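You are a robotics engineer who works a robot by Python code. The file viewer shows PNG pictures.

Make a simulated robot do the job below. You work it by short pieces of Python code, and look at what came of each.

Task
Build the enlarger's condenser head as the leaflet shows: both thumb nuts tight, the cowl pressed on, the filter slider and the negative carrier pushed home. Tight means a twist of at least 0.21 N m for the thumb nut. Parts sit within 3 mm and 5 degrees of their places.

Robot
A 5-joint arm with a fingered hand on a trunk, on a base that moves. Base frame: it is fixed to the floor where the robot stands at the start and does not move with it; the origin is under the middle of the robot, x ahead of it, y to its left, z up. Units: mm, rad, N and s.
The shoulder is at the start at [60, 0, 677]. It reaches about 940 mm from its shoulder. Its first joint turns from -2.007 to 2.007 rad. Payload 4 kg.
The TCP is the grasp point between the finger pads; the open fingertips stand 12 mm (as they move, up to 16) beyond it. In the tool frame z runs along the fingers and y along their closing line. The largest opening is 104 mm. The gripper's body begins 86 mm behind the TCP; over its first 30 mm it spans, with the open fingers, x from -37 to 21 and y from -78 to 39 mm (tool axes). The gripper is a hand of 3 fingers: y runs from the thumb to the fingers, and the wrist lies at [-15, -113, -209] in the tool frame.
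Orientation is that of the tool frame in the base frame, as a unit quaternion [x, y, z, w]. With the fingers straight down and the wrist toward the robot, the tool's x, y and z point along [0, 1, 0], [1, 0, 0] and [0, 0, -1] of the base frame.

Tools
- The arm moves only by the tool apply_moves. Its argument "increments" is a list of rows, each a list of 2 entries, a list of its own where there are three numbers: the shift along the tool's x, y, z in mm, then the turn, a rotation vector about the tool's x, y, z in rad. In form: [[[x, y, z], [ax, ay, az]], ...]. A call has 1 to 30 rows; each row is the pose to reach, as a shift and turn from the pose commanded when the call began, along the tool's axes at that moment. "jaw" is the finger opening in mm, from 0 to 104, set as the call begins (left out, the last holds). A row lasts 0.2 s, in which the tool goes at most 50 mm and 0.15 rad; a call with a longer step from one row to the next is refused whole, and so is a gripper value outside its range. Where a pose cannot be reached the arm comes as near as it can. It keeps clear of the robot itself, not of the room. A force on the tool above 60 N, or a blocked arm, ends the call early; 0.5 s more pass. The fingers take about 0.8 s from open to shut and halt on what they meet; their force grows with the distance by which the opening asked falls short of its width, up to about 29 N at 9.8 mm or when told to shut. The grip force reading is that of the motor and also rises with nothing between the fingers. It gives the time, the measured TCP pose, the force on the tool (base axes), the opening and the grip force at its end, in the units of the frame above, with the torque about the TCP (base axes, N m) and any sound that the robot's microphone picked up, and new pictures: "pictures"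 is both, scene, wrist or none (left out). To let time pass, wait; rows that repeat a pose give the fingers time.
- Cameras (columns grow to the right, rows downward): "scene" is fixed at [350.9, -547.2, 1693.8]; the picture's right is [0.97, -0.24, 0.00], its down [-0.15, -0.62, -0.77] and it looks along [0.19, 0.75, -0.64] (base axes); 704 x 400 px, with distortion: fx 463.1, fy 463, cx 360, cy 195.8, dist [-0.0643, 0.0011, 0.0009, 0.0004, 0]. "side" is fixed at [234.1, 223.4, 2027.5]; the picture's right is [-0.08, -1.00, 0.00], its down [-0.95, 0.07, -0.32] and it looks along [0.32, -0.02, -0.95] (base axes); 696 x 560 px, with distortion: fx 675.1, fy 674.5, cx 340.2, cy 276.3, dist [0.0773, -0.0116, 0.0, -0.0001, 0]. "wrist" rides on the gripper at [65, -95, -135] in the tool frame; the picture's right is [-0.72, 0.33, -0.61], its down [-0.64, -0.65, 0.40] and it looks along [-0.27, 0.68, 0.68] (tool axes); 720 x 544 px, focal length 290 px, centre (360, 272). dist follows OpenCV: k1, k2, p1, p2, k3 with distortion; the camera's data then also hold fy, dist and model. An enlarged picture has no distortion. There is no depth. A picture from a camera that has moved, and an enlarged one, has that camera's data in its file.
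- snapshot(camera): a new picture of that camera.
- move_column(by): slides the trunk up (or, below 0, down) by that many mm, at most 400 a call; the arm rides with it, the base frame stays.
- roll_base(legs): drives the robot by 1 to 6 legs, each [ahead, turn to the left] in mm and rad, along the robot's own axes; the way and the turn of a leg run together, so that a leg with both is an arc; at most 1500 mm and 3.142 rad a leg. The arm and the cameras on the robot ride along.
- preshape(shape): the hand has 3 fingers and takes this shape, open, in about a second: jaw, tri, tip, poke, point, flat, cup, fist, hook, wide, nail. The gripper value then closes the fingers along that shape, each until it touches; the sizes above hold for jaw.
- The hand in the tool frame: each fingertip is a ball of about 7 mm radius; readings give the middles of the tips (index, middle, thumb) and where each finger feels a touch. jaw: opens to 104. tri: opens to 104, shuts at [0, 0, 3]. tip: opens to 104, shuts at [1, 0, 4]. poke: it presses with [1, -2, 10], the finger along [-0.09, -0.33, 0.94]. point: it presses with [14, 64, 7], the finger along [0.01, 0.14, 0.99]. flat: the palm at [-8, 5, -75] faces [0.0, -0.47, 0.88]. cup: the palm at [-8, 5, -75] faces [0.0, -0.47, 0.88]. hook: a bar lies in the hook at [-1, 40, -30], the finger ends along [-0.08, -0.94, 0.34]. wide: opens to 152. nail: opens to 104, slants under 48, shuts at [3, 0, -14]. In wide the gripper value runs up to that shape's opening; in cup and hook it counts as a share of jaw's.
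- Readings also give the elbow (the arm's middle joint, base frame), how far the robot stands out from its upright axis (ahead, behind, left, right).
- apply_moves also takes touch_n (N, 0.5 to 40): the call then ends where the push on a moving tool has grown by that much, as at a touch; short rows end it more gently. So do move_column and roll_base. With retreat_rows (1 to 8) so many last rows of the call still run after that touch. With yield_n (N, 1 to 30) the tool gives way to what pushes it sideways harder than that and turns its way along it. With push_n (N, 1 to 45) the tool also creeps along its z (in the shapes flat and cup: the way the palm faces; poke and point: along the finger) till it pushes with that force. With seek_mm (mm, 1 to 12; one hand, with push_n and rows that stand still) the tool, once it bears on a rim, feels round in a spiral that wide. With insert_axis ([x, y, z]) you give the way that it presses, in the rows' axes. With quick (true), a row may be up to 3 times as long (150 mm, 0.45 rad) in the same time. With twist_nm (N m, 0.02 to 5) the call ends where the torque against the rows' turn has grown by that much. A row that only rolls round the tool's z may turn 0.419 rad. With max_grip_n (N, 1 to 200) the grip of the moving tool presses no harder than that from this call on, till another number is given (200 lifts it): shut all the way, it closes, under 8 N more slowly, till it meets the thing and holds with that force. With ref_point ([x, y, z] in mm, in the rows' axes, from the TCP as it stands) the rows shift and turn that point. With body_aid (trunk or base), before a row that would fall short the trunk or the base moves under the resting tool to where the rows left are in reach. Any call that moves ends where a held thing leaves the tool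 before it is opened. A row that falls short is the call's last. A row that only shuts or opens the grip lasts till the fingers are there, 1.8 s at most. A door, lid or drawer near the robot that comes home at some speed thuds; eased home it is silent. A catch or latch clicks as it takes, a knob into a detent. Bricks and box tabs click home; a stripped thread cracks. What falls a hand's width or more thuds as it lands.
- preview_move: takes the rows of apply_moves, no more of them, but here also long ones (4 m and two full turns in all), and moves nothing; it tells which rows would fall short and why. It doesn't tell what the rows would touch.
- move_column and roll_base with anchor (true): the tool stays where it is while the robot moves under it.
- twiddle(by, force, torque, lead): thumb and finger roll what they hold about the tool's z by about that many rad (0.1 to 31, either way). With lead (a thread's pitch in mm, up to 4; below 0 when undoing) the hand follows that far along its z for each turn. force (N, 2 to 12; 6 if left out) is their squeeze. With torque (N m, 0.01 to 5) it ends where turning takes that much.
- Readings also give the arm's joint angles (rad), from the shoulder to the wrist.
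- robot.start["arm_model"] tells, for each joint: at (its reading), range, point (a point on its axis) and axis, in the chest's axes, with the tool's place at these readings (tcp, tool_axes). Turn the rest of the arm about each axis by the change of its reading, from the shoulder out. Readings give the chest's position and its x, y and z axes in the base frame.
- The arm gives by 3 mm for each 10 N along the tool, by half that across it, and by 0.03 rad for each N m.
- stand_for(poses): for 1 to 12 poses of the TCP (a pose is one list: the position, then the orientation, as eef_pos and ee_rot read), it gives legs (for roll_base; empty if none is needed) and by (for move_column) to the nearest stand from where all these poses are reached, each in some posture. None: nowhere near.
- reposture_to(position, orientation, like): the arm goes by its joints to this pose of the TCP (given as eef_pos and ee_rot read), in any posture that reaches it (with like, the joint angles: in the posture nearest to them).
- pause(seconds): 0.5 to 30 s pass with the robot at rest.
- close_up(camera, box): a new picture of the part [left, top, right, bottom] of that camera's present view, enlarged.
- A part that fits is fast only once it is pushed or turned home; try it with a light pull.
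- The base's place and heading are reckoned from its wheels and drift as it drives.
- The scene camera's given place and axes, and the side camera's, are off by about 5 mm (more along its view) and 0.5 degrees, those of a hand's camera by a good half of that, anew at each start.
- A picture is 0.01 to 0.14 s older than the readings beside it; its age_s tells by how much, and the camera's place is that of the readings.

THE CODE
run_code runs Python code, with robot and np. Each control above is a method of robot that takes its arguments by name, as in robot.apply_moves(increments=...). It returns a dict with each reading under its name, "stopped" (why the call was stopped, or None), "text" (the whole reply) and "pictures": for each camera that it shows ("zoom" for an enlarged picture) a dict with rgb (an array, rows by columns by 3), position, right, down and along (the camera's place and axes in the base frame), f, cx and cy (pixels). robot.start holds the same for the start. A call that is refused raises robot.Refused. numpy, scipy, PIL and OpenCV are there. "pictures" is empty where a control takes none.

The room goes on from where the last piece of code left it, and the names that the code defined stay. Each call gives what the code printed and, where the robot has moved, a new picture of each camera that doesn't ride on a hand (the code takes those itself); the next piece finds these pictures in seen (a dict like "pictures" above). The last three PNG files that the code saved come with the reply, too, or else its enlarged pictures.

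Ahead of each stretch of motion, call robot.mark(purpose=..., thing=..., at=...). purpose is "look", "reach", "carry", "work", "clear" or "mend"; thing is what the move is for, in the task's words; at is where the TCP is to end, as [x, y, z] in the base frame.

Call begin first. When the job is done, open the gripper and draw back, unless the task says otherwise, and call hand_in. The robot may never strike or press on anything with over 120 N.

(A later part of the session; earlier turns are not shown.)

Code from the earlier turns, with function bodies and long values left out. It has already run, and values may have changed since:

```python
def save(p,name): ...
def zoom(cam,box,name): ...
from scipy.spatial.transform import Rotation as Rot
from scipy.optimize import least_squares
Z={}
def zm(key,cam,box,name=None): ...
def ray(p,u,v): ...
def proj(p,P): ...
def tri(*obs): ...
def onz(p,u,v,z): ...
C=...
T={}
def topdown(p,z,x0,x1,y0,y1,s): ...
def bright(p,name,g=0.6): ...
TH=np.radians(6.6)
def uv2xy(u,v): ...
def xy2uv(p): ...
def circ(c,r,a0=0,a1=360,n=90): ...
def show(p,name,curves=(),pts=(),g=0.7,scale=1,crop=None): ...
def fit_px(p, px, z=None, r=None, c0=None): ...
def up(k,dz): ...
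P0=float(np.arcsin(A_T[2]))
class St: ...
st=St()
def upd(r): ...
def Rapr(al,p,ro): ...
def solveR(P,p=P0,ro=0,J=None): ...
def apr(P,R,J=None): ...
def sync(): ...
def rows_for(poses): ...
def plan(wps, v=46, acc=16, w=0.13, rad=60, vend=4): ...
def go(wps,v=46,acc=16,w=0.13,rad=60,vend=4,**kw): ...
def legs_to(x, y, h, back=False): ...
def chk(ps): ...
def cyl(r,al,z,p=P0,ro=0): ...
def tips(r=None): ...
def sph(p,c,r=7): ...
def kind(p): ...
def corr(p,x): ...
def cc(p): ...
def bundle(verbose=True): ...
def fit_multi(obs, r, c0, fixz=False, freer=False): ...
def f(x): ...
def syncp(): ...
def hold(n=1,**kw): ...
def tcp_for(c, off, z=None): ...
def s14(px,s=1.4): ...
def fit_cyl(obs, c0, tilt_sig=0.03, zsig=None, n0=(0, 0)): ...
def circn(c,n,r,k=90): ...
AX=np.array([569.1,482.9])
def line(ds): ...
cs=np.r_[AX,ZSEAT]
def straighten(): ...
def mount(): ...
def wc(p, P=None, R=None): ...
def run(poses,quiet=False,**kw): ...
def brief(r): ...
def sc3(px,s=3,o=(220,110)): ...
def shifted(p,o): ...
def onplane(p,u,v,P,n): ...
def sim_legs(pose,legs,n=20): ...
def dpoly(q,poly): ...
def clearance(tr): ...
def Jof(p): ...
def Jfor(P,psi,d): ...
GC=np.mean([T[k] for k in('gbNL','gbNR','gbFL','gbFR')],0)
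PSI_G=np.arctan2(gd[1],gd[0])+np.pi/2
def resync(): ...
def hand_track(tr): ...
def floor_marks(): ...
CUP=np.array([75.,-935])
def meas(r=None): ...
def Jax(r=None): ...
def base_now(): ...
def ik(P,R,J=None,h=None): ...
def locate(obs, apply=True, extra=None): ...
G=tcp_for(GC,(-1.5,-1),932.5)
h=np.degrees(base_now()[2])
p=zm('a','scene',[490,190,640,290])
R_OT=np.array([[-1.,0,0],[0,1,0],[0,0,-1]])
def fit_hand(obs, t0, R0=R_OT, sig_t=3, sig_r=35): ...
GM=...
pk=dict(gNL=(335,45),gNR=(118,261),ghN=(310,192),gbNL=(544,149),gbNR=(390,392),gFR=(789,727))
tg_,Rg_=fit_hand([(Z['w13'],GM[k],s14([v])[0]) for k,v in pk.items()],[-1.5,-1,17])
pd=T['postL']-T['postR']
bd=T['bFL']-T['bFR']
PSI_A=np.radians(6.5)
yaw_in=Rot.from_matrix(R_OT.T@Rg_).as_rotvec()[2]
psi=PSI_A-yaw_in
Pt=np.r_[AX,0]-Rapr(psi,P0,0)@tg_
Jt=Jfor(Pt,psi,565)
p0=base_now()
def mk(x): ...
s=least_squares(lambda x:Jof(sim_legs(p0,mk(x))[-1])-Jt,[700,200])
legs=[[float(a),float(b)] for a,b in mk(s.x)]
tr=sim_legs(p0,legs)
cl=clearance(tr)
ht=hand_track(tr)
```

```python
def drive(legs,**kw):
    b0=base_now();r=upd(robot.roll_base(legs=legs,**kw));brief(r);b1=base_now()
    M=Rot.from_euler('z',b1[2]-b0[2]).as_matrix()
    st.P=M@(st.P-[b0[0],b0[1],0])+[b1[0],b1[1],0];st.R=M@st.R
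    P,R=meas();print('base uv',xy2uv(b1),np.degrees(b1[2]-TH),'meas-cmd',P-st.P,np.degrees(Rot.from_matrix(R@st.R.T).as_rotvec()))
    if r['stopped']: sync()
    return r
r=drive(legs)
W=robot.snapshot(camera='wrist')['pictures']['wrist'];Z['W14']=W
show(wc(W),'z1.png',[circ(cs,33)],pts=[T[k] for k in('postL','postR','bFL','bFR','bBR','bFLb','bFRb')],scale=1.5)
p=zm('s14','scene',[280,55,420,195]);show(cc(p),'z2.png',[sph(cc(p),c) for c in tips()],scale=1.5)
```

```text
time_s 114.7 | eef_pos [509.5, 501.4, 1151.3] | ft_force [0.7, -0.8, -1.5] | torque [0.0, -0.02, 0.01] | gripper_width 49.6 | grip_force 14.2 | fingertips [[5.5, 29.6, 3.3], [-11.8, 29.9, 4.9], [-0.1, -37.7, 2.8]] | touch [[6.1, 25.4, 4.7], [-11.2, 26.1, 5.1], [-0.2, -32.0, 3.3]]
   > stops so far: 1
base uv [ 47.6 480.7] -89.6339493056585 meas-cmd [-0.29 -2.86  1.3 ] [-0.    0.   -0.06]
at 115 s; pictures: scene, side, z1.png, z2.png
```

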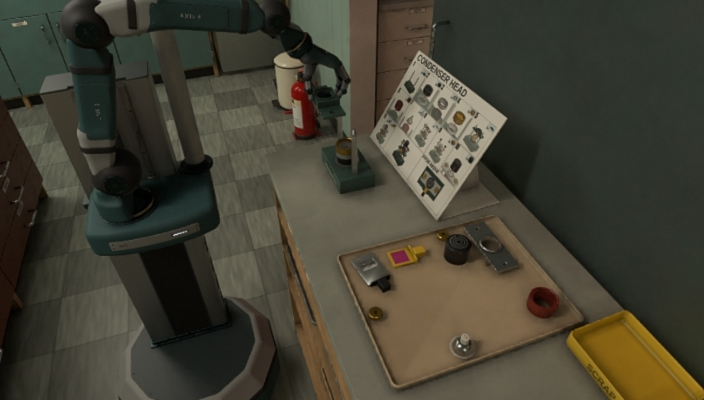

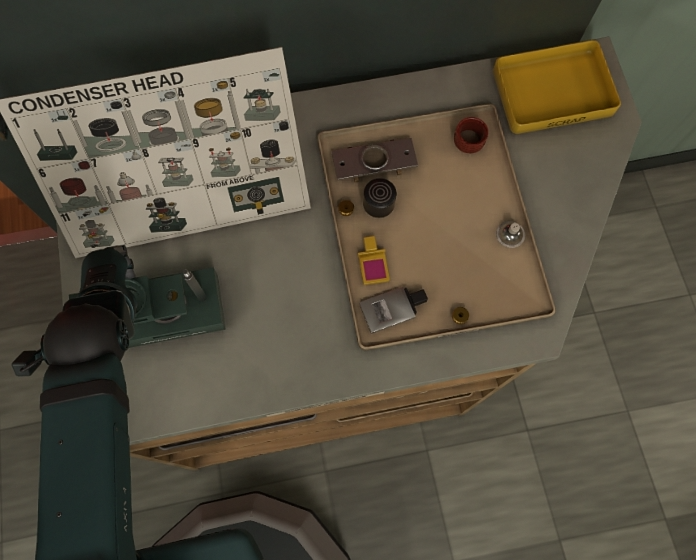

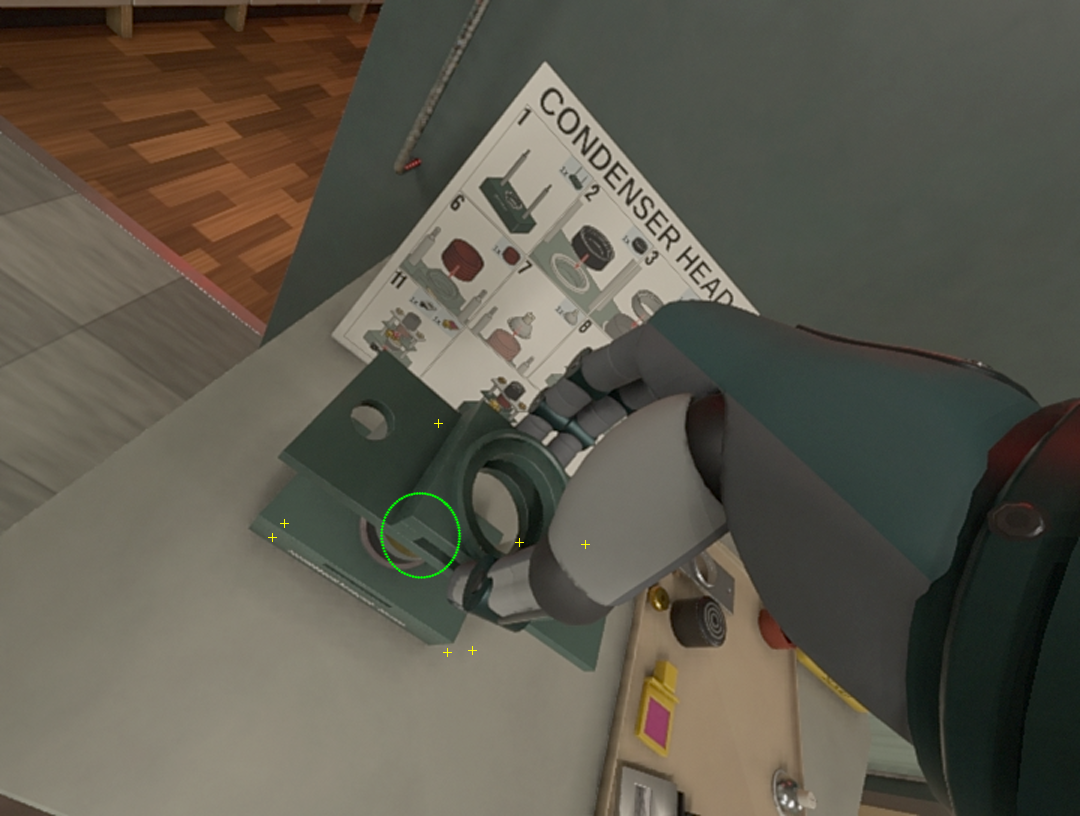

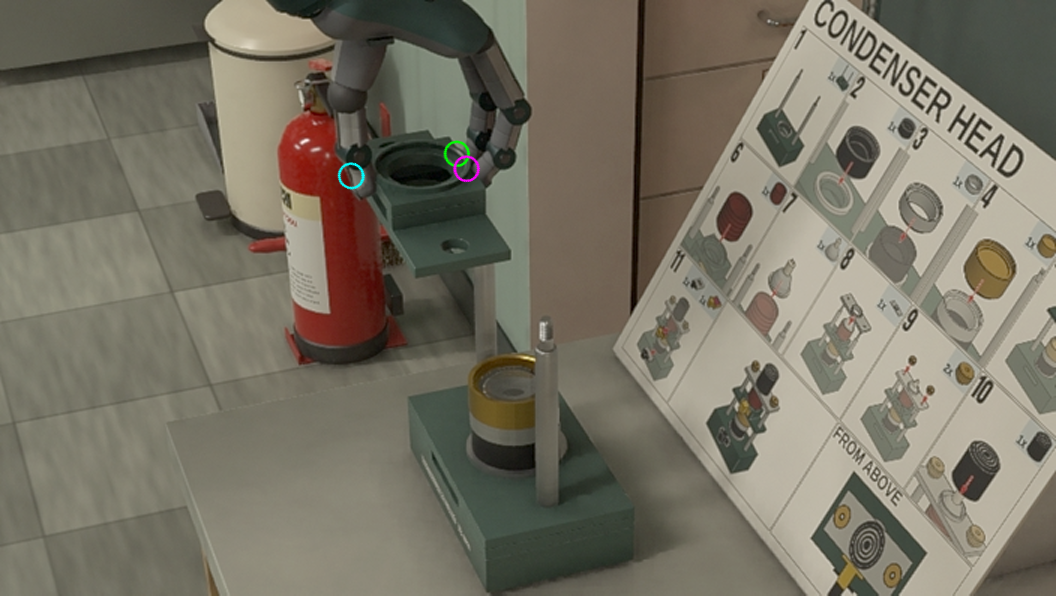

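```python
p=zm('w14a','wrist',[155,290,335,440]);show(p,'z1.png',scale=1.4)
p=zm('w14b','wrist',[390,380,570,544]);show(p,'z2.png',scale=1.4)
```

```text
at 115 s; pictures: z1.png, z2.png
```

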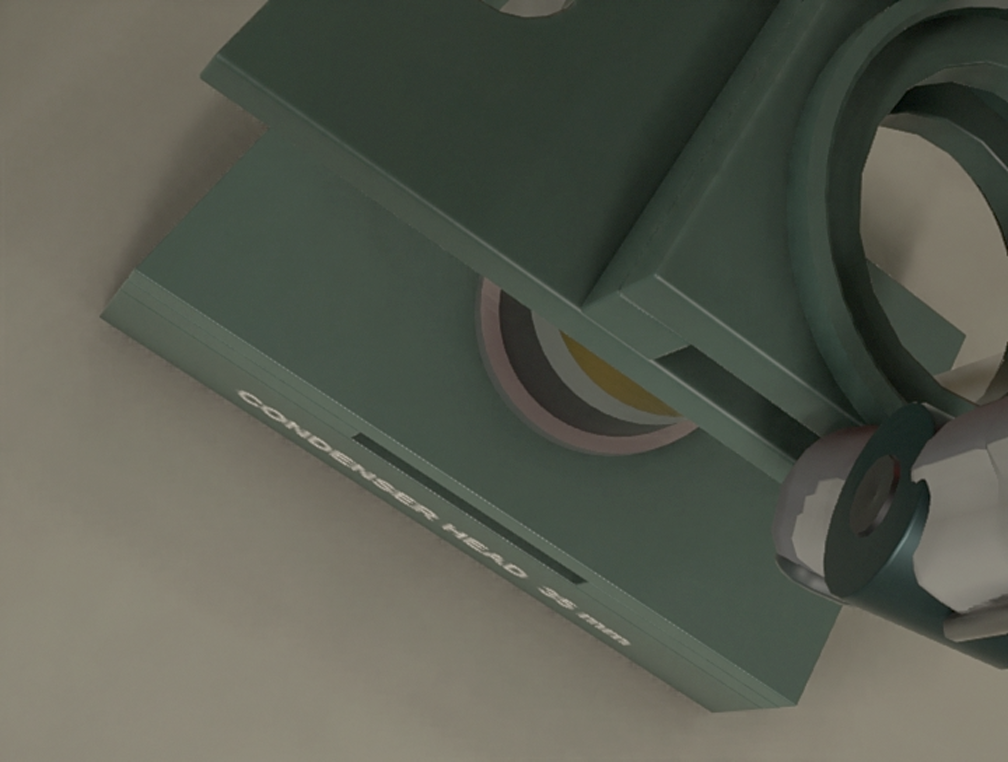

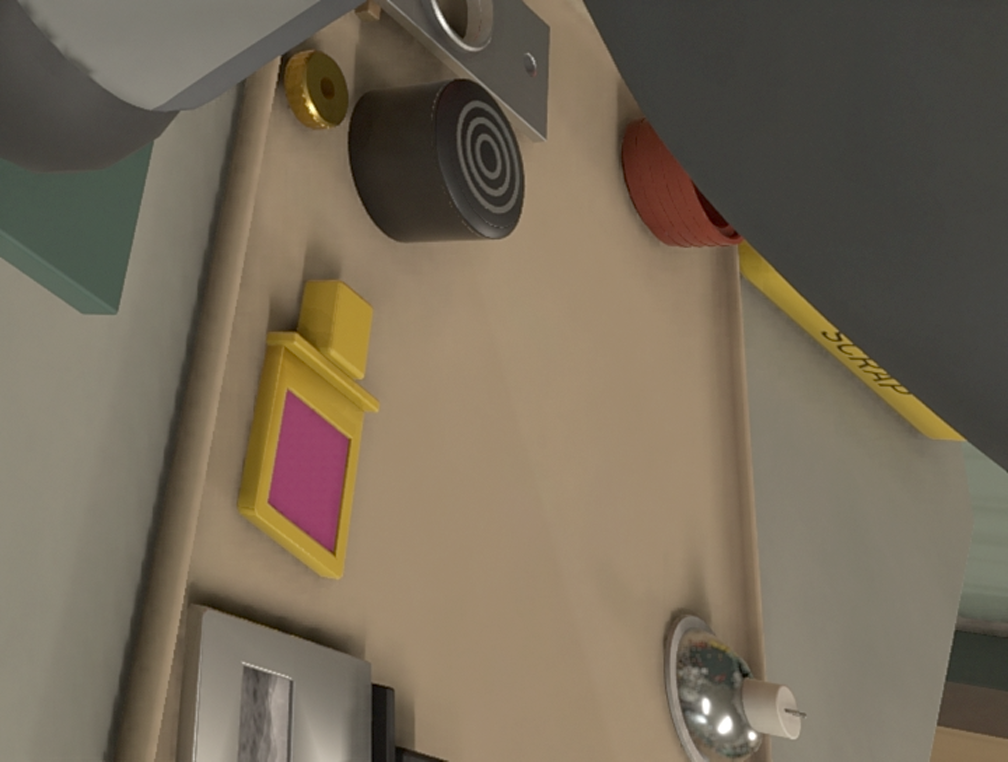

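```python
obs=[(Z['w14a'],T[k],s14([v])[0]) for k,v in dict(bFL=(136,269),bFLb=(100,317),bFR=(797,704),bFRb=(712,712),bBR=(965,335)).items()]
obs+=[(Z['w14b'],T[k],s14([v])[0]) for k,v in dict(nut1=(328,87),cowl=(488,158),thR=(530,64),fwin1=(268,503),fwin2=(288,389),fwin3=(351,438),fwin4=(334,555)).items()]
locate(obs)
def tcp_obj(X,t_in,p=P0,ro=0):
    P=np.array(X,float)
    for i in range(4): R=solveR(P,p,ro);P=np.array(X,float)-R@t_in
    return P,R
P,R=tcp_obj(np.r_[AX,1100],tg_);Ro=R@Rg_;print('plate yaw',np.degrees(np.arctan2(Ro[1,1],Ro[0,1])),'J',xy2uv(Jax()))
```

```text
locate [  5.   -14.12   1.42  -6.5    0.36  -4.94] res mm [ 0.  -0.4  0.3 -0.1 -0.7  0.3 -0.1 -0.   0.1  0.4  0.   0.2  0.3 -0.8 -0.4 -0.3 -0.3  0.  -0.3 -1.2  0.3  0.6  0.7  0.5]
G yaw deg -0.8464569592655024 t [ 0.91 -3.47  0.  ] tool yaw 7.018830610212077 base uv [ 51.72 470.92]
plate yaw 5.992894490287465 J [ 51.87 410.92]
at 115 s; pictures: none, as the robot has not moved
```

```python
P,R=tcp_obj(np.r_[AX,1094],tg_)
r=go([P+[0,0,20],P],v=25,acc=8,rad=15,vend=3,pictures='wrist')
p=zm('w15','wrist',[150,220,450,460]);show(wc(p),'z1.png',pts=[T[k] for k in('postL','postR','bFL','bFR','bBR','bFLb','bFRb')],scale=1.4)
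p=zm('s15','scene',[290,80,406,150]);show(p,'z2.png',scale=3,crop=(200,80,480,360))
p=zm('d15','side',[110,235,226,330]);show(p,'z3.png',scale=1.4)
```

```text
time_s 116.6 | eef_pos [564.1, 497.9, 1112.5] | ft_force [0.3, -0.3, -2.1] | torque [0.01, 0.01, -0.01] | gripper_width 49.2 | grip_force 14.3 | fingertips [[5.5, 29.6, 3.3], [-11.8, 29.9, 4.9], [1.0, -36.9, 3.6]] | touch [[6.4, 26.1, 3.9], [-11.1, 25.6, 5.3], [1.0, -32.3, 2.3]]
   > stops so far: 1
   meas-cmd [2.04 1.61 0.38] [-0.18  0.32  0.33] q [-1.552, 0.208, 0.0, 1.635, 0.0, 0.656, -0.003]
at 117 s; pictures: scene, side, z1.png, z2.png, z3.png
```

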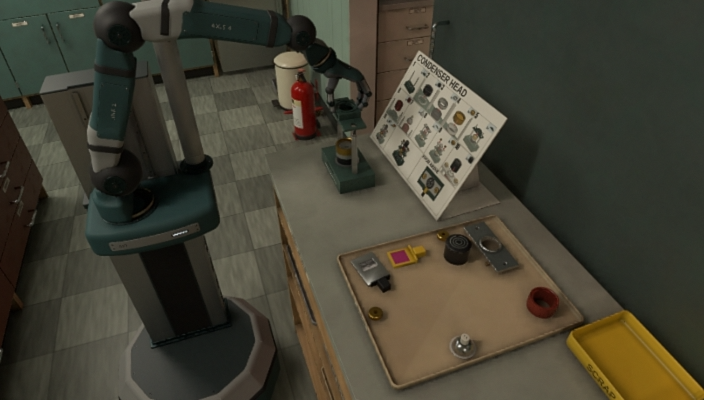

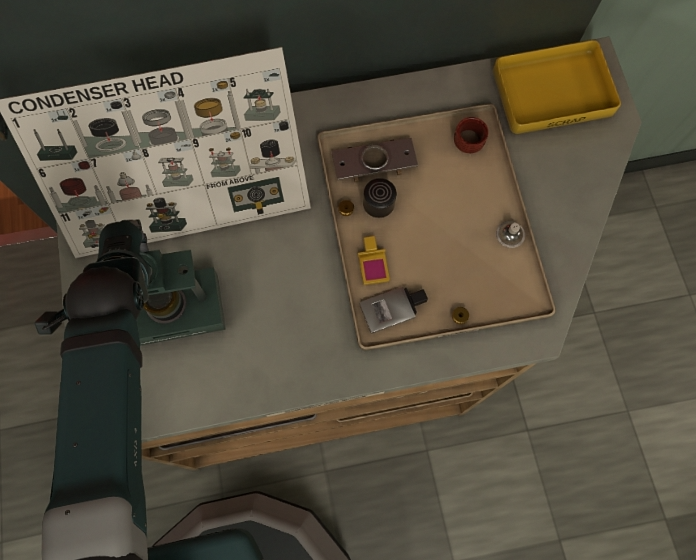

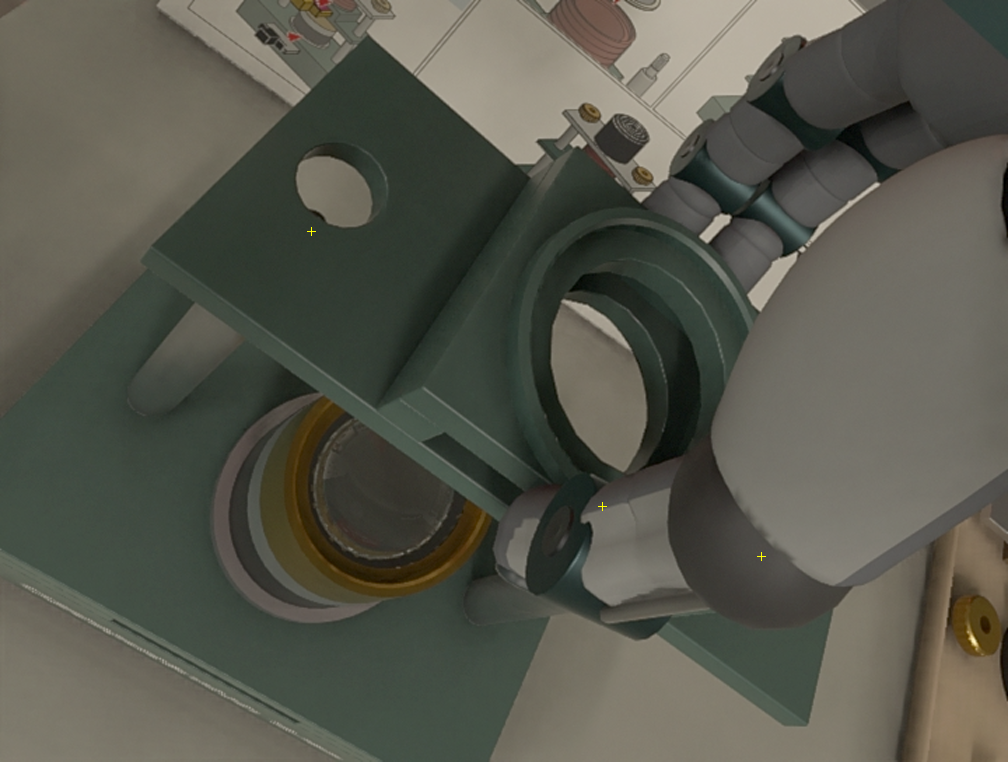

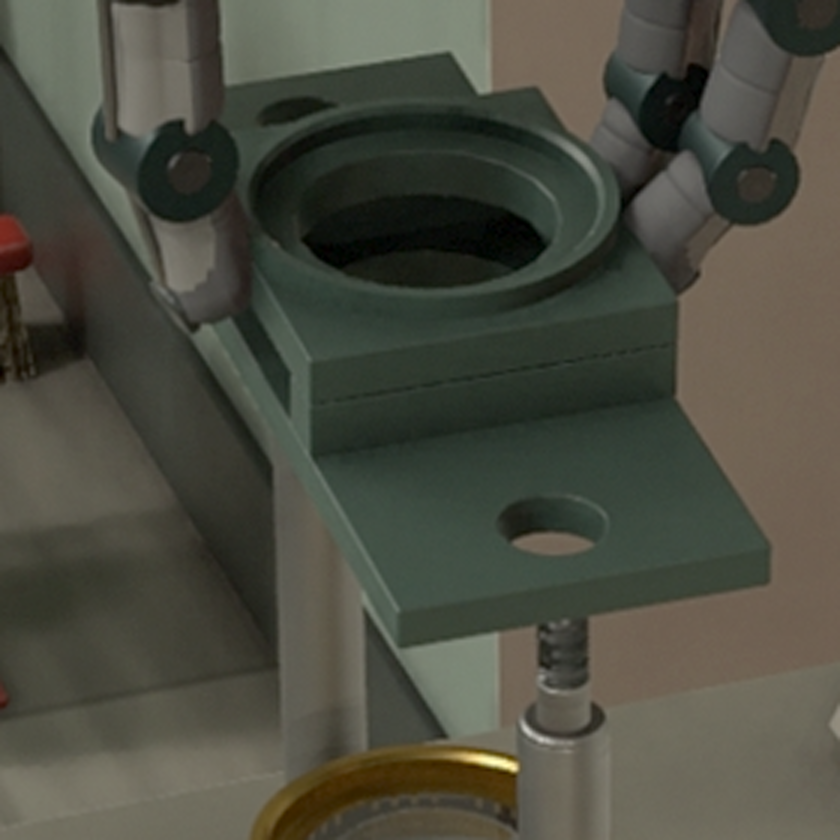

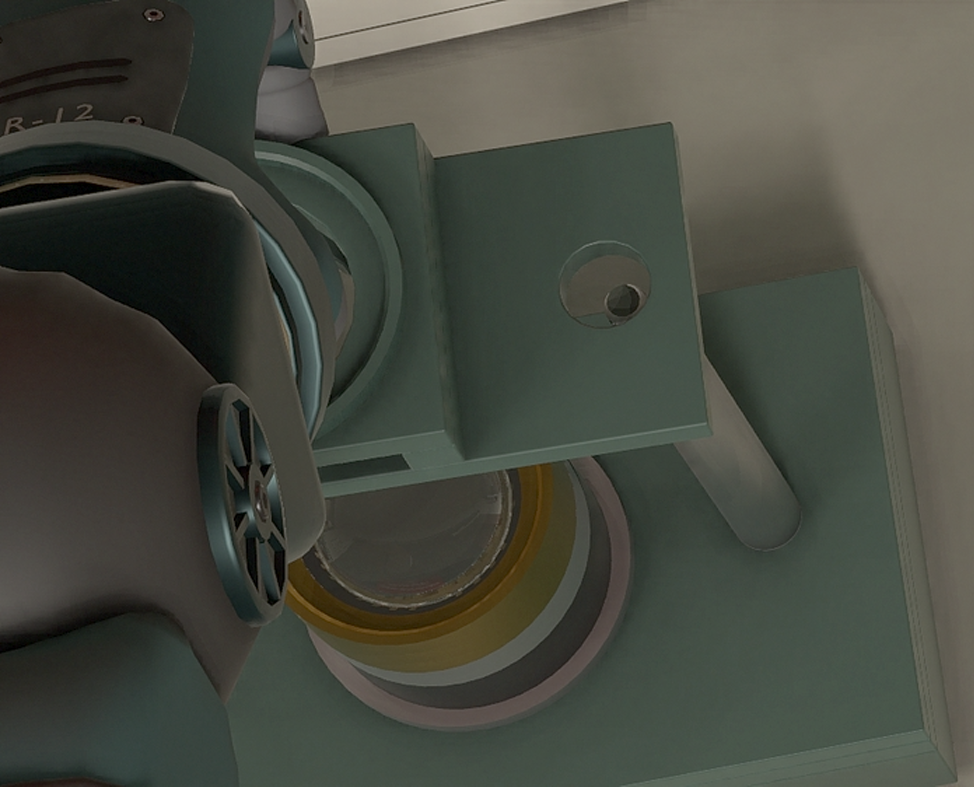

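```python
def fit_obj(obs,t0,R0,sig_t=5,sig_r=35):
    def pose(x): return np.array(t0)+x[:3],Rot.from_rotvec(x[3:]*1e-3).as_matrix()@R0
    def f(x):
        t,R=pose(x);out=[]
        for q,X,uv in obs:
            Y=t+R@np.array(X,float);out+=list((proj(q,Y)[0]-uv)*np.linalg.norm(Y-q['position'])/q['f']/0.3)
        return out+list(x[:3]/sig_t)+list(x[3:]/sig_r)
    s=least_squares(f,np.zeros(6),loss='soft_l1');t,R=pose(s.x)
    print('obj',t,'tilt',np.degrees(R[:2,2]),'yaw %.2f'%np.degrees(np.arctan2(R[1,1],R[0,1])),'res',np.round(s.fun[:-6]*.3,1));return t,R
o=(200,80)
obs=[(cc('d15'),GM[k],s14([v])[0]) for k,v in dict(gFL=(671,122),gFR=(706,423),ghF=(604,284),gbFL=(414,123),gbFR=(444,430)).items()]
obs+=[(cc('s15'),GM[k],sc3([v],3,o)[0]) for k,v in dict(gFR=(400,611),gFL=(770,546),ghF=(553,524),gbFR=(310,364),gbFL=(677,301),gbNL=(538,87),gNL=(449,52)).items()]
t,Ro=fit_obj(obs,st.P+st.R@tg_,st.R@Rg_)
PF={k:tri(*[(cc(a),u,v) for a,u,v in C[k]])[0] for k in('postL','postR')};print(PF,T['postL'],T['postR'])
print('post R now',onz(cc('d15'),*s14([(622,299)])[0],PF['postR'][2]))
print('holes',t+Ro@GM['ghN'],t+Ro@GM['ghF'])
print('need L',PF['postL']-(t+Ro@GM['ghN']),'R',PF['postR']-(t+Ro@GM['ghF']))
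print('left post in wrist', proj(wc('w15'),[T['postL'][0],T['postL'][1],944.6])*1.4)
```

```text
obj [ 568.27  483.51 1095.65] tilt [ 1.19 -2.25] yaw 6.05 res [ 0.  -0.1  0.3  0.5 -0.1  0.3 -0.3 -0.1  0.1  0.5 -0.1 -0.   0.6  0.   0.2  0.   0.1 -0.4  0.6  0.  -0.2 -0.1  0.1  0.1]
{'postL': array([ 561.83,  542.22, 1078.6 ]), 'postR': array([ 575.69,  423.24, 1078.8 ])} [ 561.73  542.21 1079.28] [ 575.46  423.1  1079.25]
post R now [ 577.07  423.77 1078.8 ]
holes [ 562.    543.13 1098.12] [ 574.55  423.89 1093.18]
need L [ -0.16  -0.91 -19.52] R [  1.14  -0.65 -14.38]
left post in wrist [[156.16 399.02]]
at 117 s; pictures: none, as the robot has not moved
```

```python
e=np.array([0.7,-0.7])
ds=[[*e,-z] for z in (4,9,14,19,24,28,32,36,41,46,51,56,61,66,71,76,80,83.5,86,88.5,91,93)]
z0=st.P[2]
r=run(line(ds),touch_n=4,pictures='wrist');print('went',z0-st.P[2])
p=zm('w16','wrist',[150,220,450,460]);show(p,'z1.png',scale=1.4)
p=zm('s16','scene',[290,105,406,175]);show(p,'z2.png',scale=3,crop=(200,80,480,360))
```

```text
stopped stopped in row 22: the force on the tool changed by as much as was asked; the commanded pose now lies on the row's line, as far along as the tool got | time_s 121.4 | eef_pos [561.5, 497.8, 1026.1] | ft_force [-0.5, -0.6, -0.5] | torque [0.04, 0.0, 0.04] | gripper_width 50.1 | grip_force 13.8 | fingertips [[5.5, 29.6, 3.3], [-10.8, 29.7, 3.9], [-0.3, -36.9, 3.2]] | touch [[6.4, 24.5, 4.1], [-11.4, 25.7, 3.9], [0.0, -31.7, 3.8]]
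   > stops so far: 1
   meas-cmd [0. 0. 0.] [-0.23  0.24  0.41] q [-1.55, 0.281, 0.0, 1.791, 0.0, 0.428, -0.005]
went 86.01577334731519
at 121 s; pictures: scene, side, z1.png, z2.png
```

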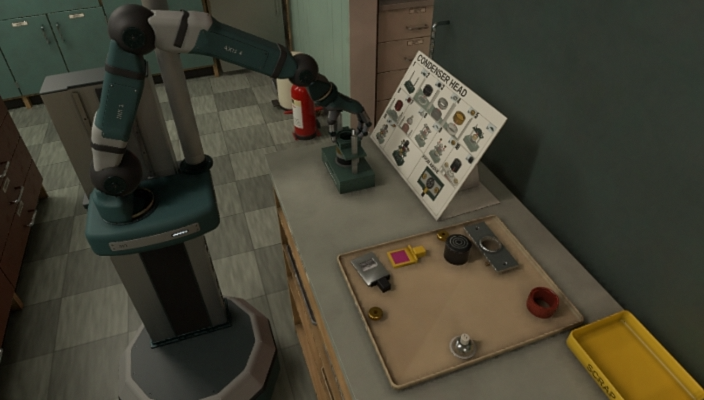

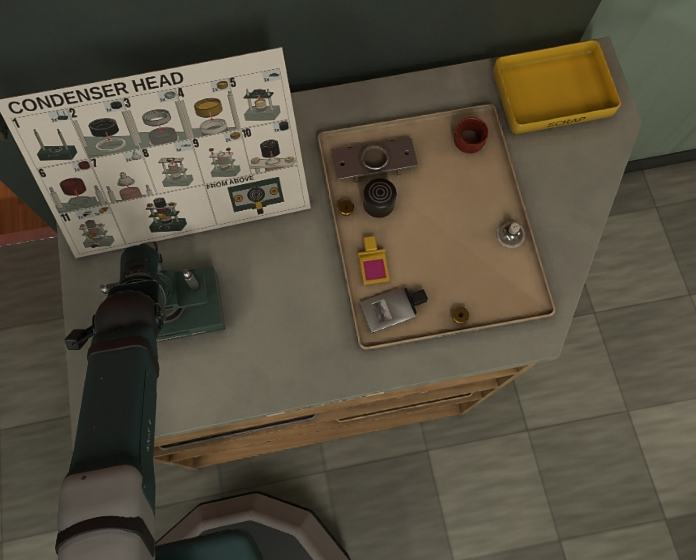

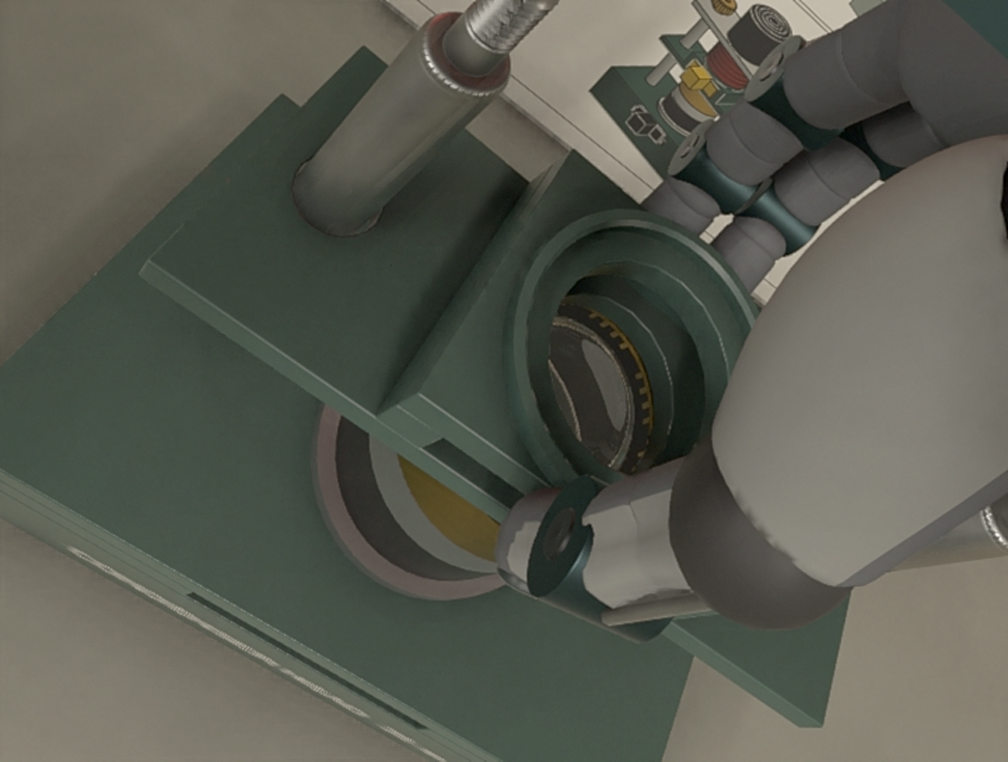

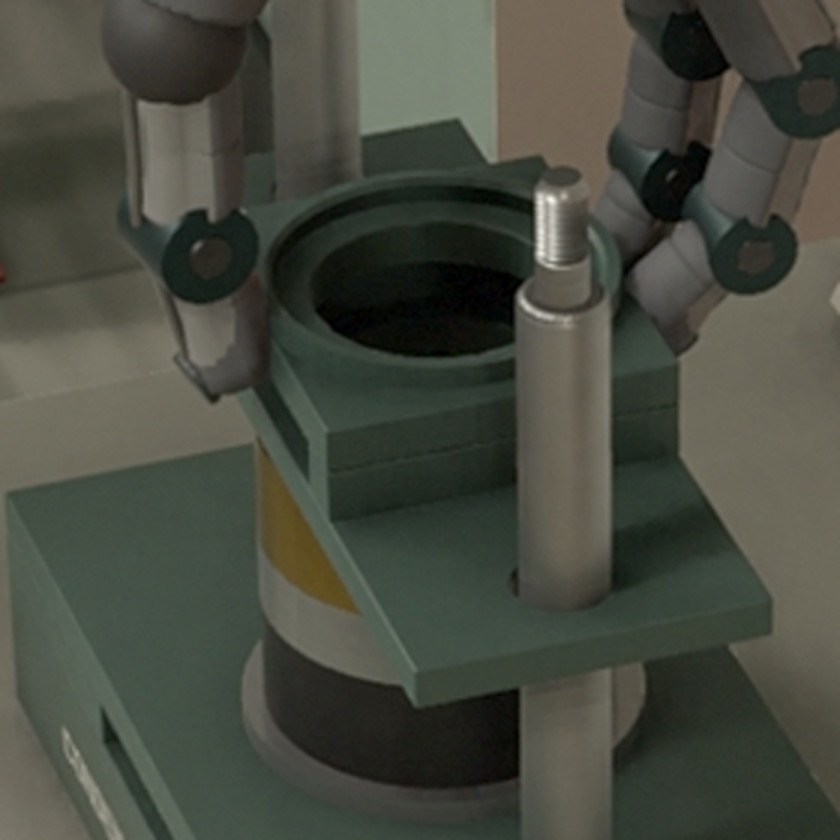

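```python
p=zm('d16','side',[120,245,236,340]);show(p,'z3.png',scale=1.4)
o=(200,80)
obs=[(cc('s16'),GM[k],sc3([v],3,o)[0]) for k,v in dict(gFR=(416,669),gFL=(773,599),gbFR=(327,432),gbFL=(679,366),gbNL=(543,156),gNL=(457,118)).items()]
obs+=[(cc('s16'),(75,-29,-6),sc3([(416,705)],3,o)[0])]
w=wc('w16')
t,Ro=fit_obj(obs,np.r_[AX,1007],Rot.from_euler('z',PSI_A-np.pi/2).as_matrix(),sig_t=np.array([.7,.7,5]))
print('thickness px', proj(cc('s16'),t+Ro@[75,-29,-6])*3-proj(cc('s16'),t+Ro@[75,-29,0])*3)
p=zm('w16b','wrist',[260,270,380,400]);show(p,'z1.png',scale=1.4)
```

```text
obj [ 568.67  483.12 1007.95] tilt [0.57 0.07] yaw 6.30 res [-0.1  0.3  0.2  0.2 -0.  -0.   0.4 -0.2 -0.3 -0.1  0.1  0.1 -0.1 -0.2]
thickness px [[ 0.37 32.6 ]]
at 121 s; pictures: z3.png, z1.png
```

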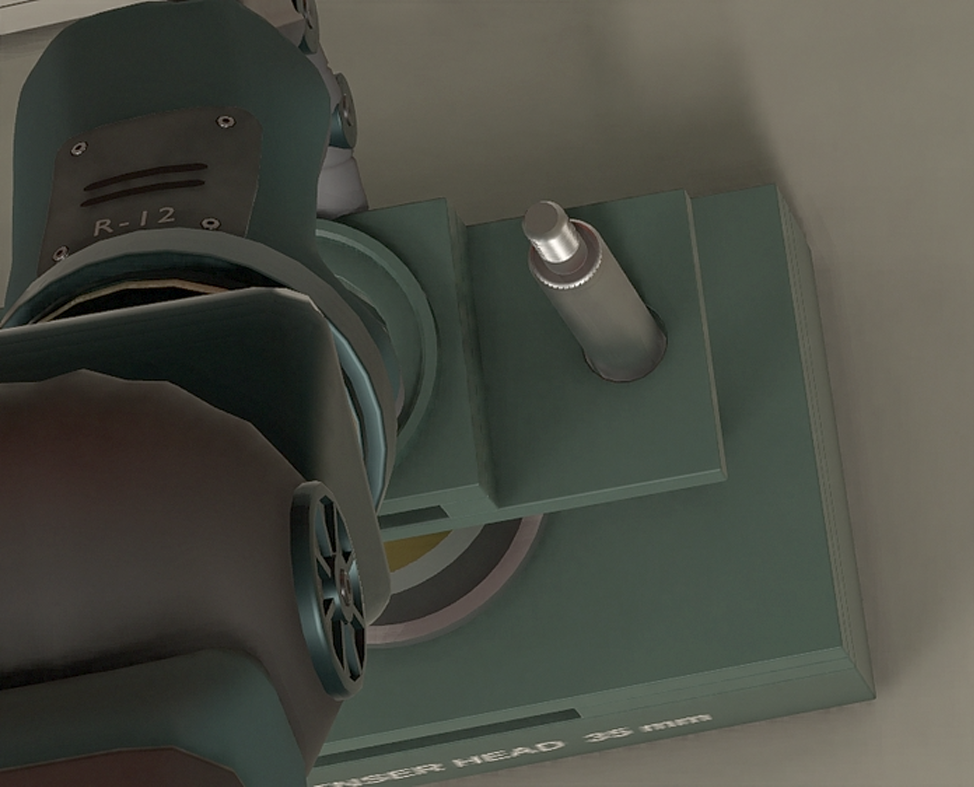

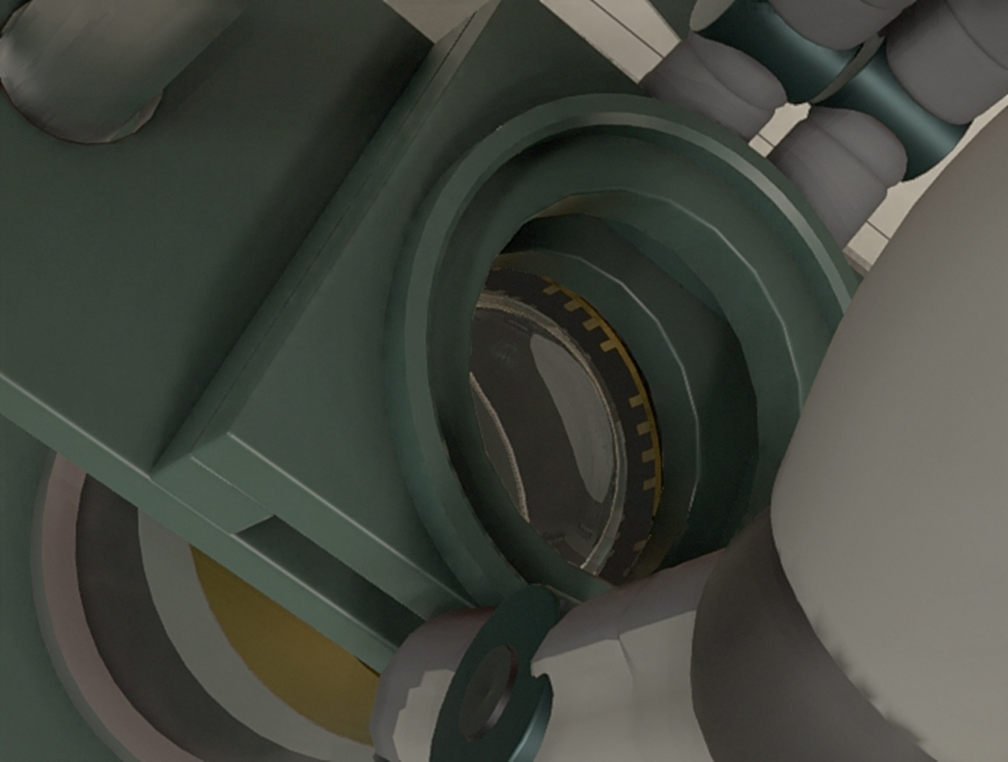

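```python
robot.mark(purpose='clear',thing='green filter plate',at=[st.P[0],st.P[1],1125])
r=hold(1,jaw=74,quiet=True)
r=go([st.P+[0,0,100]],v=40,acc=12)
TC=(T['thL']+T['thR'])/2;td=T['thL']-T['thR'];PSI_T=np.arctan2(td[1],td[0])-np.pi/2;print(TC,np.degrees(PSI_T))
Jt=Jfor(TC+1.5*np.array([-np.sin(PSI_T),np.cos(PSI_T),0]),PSI_T,722);print(xy2uv(Jt))
p0=base_now()
mk=lambda x:[[x[0],0],[x[1],TH+np.radians(-66)-p0[2]]]
s=least_squares(lambda x:Jof(sim_legs(p0,mk(x))[-1])-Jt,[300,120]);legs=[[float(a),float(b)] for a,b in mk(s.x)];tr=sim_legs(p0,legs)
cl=clearance(tr);ht=hand_track(tr);print(legs,'clear',cl,'end',xy2uv(tr[-1]),np.degrees(tr[-1,2]-TH),'hand max u',ht[:,:,0].max(),ht[-1,0])
robot.mark(purpose='reach',thing='red chimney',at=[float(T['red'][0]),float(T['red'][1]),930])
if cl[0]>328 and 0<legs[0][0]<450:
    r=drive(legs)
    p=zm('d17','side',[95,250,235,365]);show(p,'z1.png',scale=1.4)
    p=zm('s17','scene',[290,105,406,175]);show(p,'z2.png',scale=3,crop=(200,80,480,360))
    W=robot.snapshot(camera='wrist')['pictures']['wrist'];Z['W17']=W
    show(wc(W),'z3.png',[circ(T['red'],29)],pts=[T[k] for k in T if k[0]!='g'],scale=1.5)
```

```text
time_s 124.0 | eef_pos [561.7, 497.5, 1125.2] | ft_force [-0.5, 1.2, 0.1] | torque [-0.01, 0.0, 0.0] | gripper_width 76.3 | grip_force 0.1 | fingertips [[7.1, 44.1, 3.5], [-11.6, 43.7, 4.6], [0.2, -44.2, 2.2]]
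   > stops so far: 1
   meas-cmd [ 0.2 -0.3 -0.9] [-0.25  0.23  0.27] q [-1.55, 0.201, 0.0, 1.607, 0.0, 0.691, -0.005]
[826.25 110.12 919.34] 5.909887416363309
[111.31   9.52]
[[240.58453000508968, 0.0], [171.45650825998064, 0.4159556679134979]] clear (332.4301842724222, 849.4559308106723) end [86.91 64.33] -65.99999999999994 hand max u 699.4663877304578 [695.88 273.  ]
time_s 127.3 | eef_pos [595.5, 326.7, 1123.8] | ft_force [-0.3, -0.9, -0.8] | torque [-0.02, 0.01, 0.02] | gripper_width 76.3 | grip_force 0.0 | fingertips [[7.1, 44.1, 3.5], [-11.6, 43.7, 4.6], [0.2, -44.2, 2.2]]
   > stops so far: 1
base uv [88.1  63.26] -66.12797796345725 meas-cmd [ 0.48 -0.1  -2.3 ] [-0.26  0.02  0.17]
at 127 s; pictures: scene, side, z1.png, z2.png, z3.png
```

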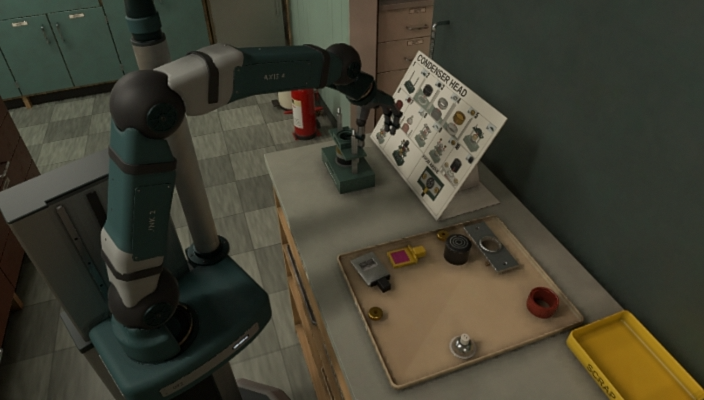

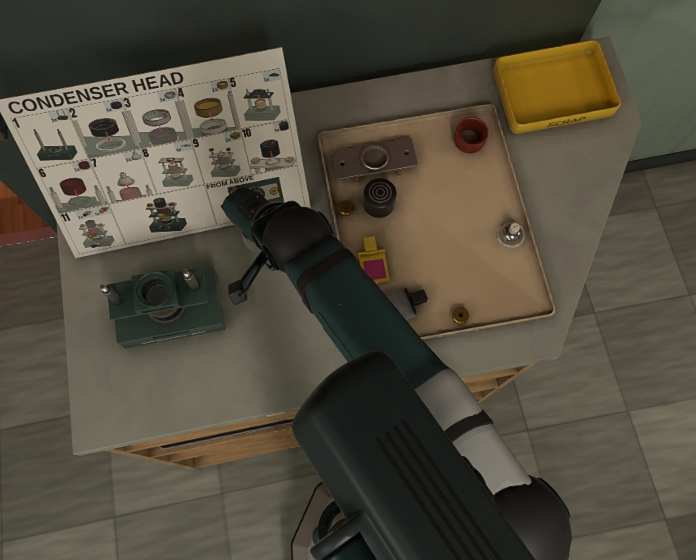

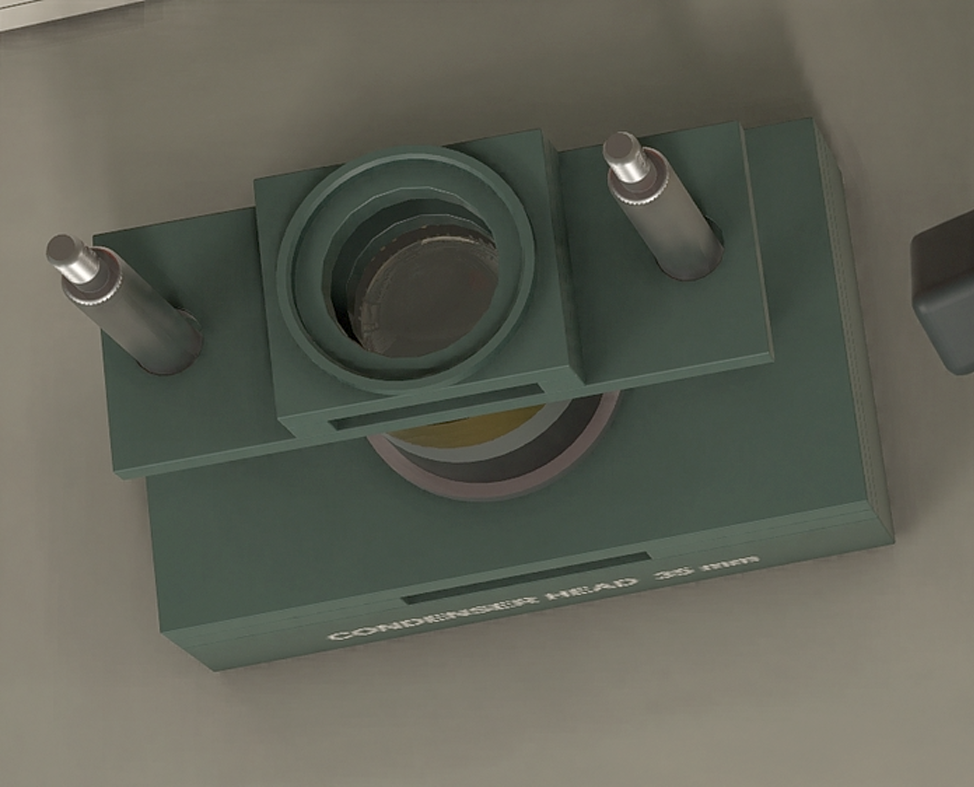

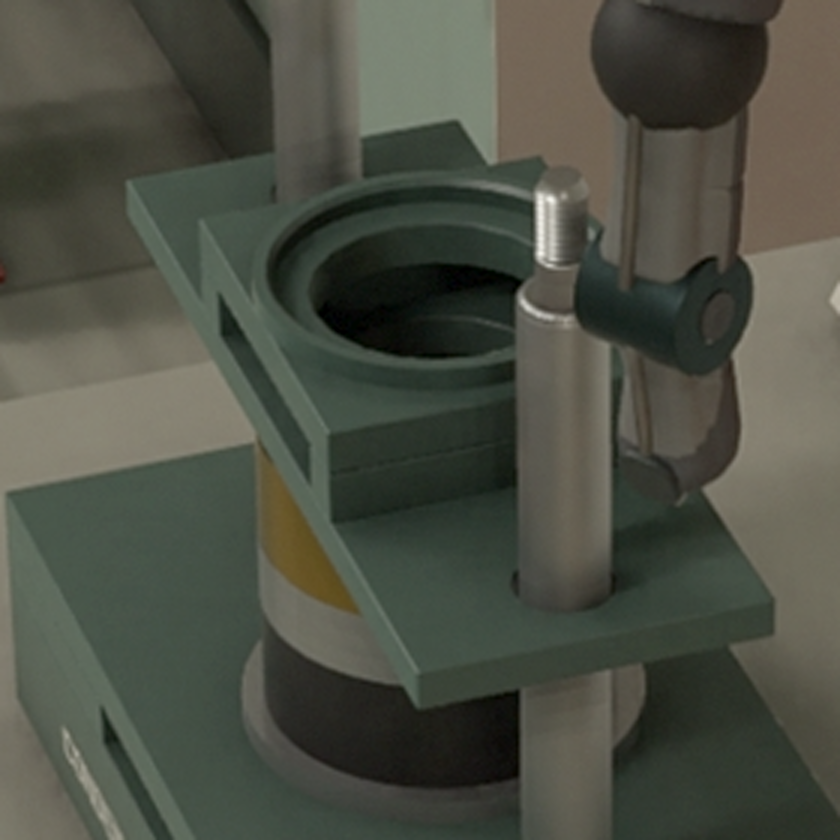

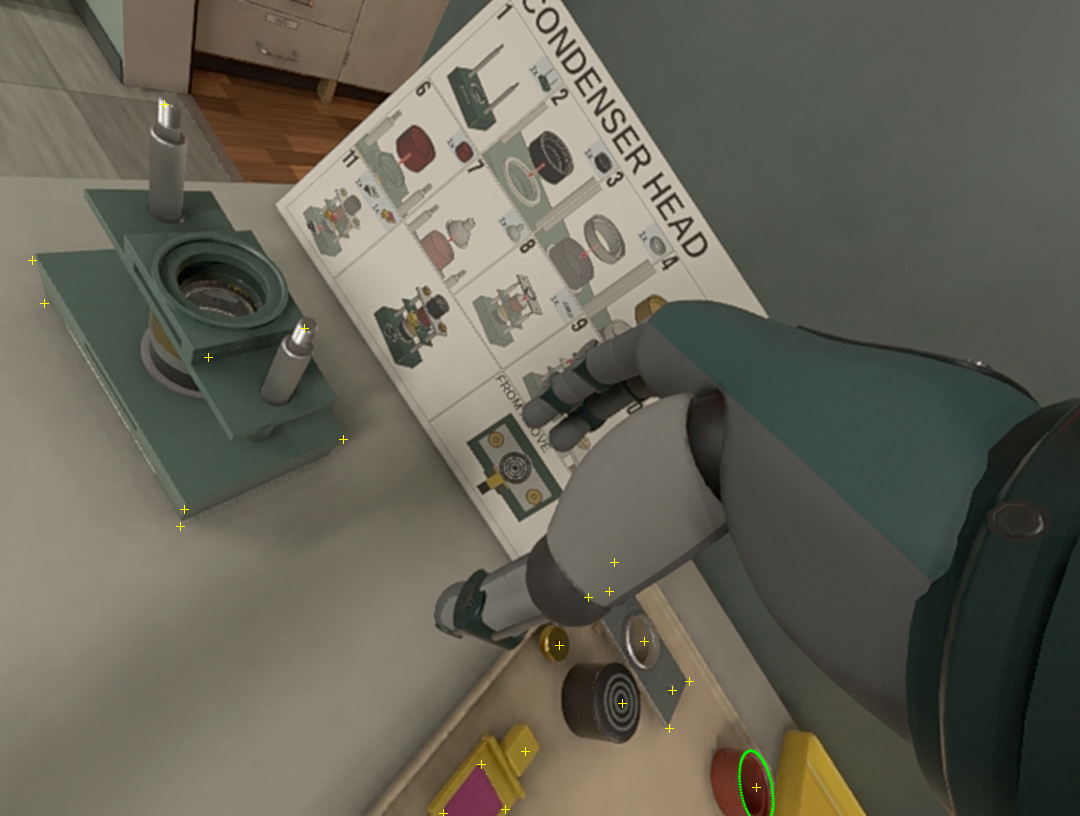

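```python
G=tcp_for(T['red'],(-2.5,-1),930)
wps=[[700,80,1090],[G[0],G[1],1030],[G[0],G[1],968]]
ps=plan(wps,rad=[150,50],v=47,acc=14); chk(ps)
Hh=tcp_for(np.r_[AX,0],(-3,-1),1075);print(robot.preview_move(increments=rows_for([ps[-1],(G,solveR(G)),(np.array([700,200,1130.]),solveR(np.array([700,200,1130.]))),(Hh,solveR(Hh))]))['text'])
r=run(ps,jaw=74,pictures='wrist')
p=zm('w18','wrist',[240,290,400,430]);show(wc(p),'z1.png',[circ(T['red'],29)[::2]],scale=1.4)
show(wc(r['pictures']['wrist']),'z3.png',[circ(T['red'],29)],pts=[T[k] for k in T if k[0]!='g'],scale=1.5)
```

```text
n 15 qmin [-1.54  0.19  0.93  0.61 -0.  ] qmax [-0.9   0.89  1.66  0.72  0.  ] True
would fall short: row 4 (row 4: the arm would meet the robot's body; short by 4.0 mm and 0.0 rad; the last pose is in reach with the trunk moved by 250.0 mm; with body_aid the robot looks for a place from which the rows are in reach)
fingertips at the last pose, as now bent (base frame): [[586.0, 533.0, 1069.0], [599.0, 520.0, 1069.0], [528.0, 465.0, 1070.0]]
time_s 131.2 | eef_pos [858.7, -51.1, 968.0] | ft_force [-0.4, 0.7, -0.2] | torque [0.04, 0.0, 0.04] | gripper_width 76.3 | grip_force 0.0 | fingertips [[7.1, 44.1, 3.5], [-11.6, 43.7, 4.6], [0.2, -44.2, 2.2]]
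   > stops so far: 1
   meas-cmd [1.76 0.07 0.  ] [-0.25 -0.06  0.26] q [-0.899, 0.897, 0.0, 0.953, 0.0, 0.644, -0.007]
at 131 s; pictures: scene, side, z1.png, z3.png
```

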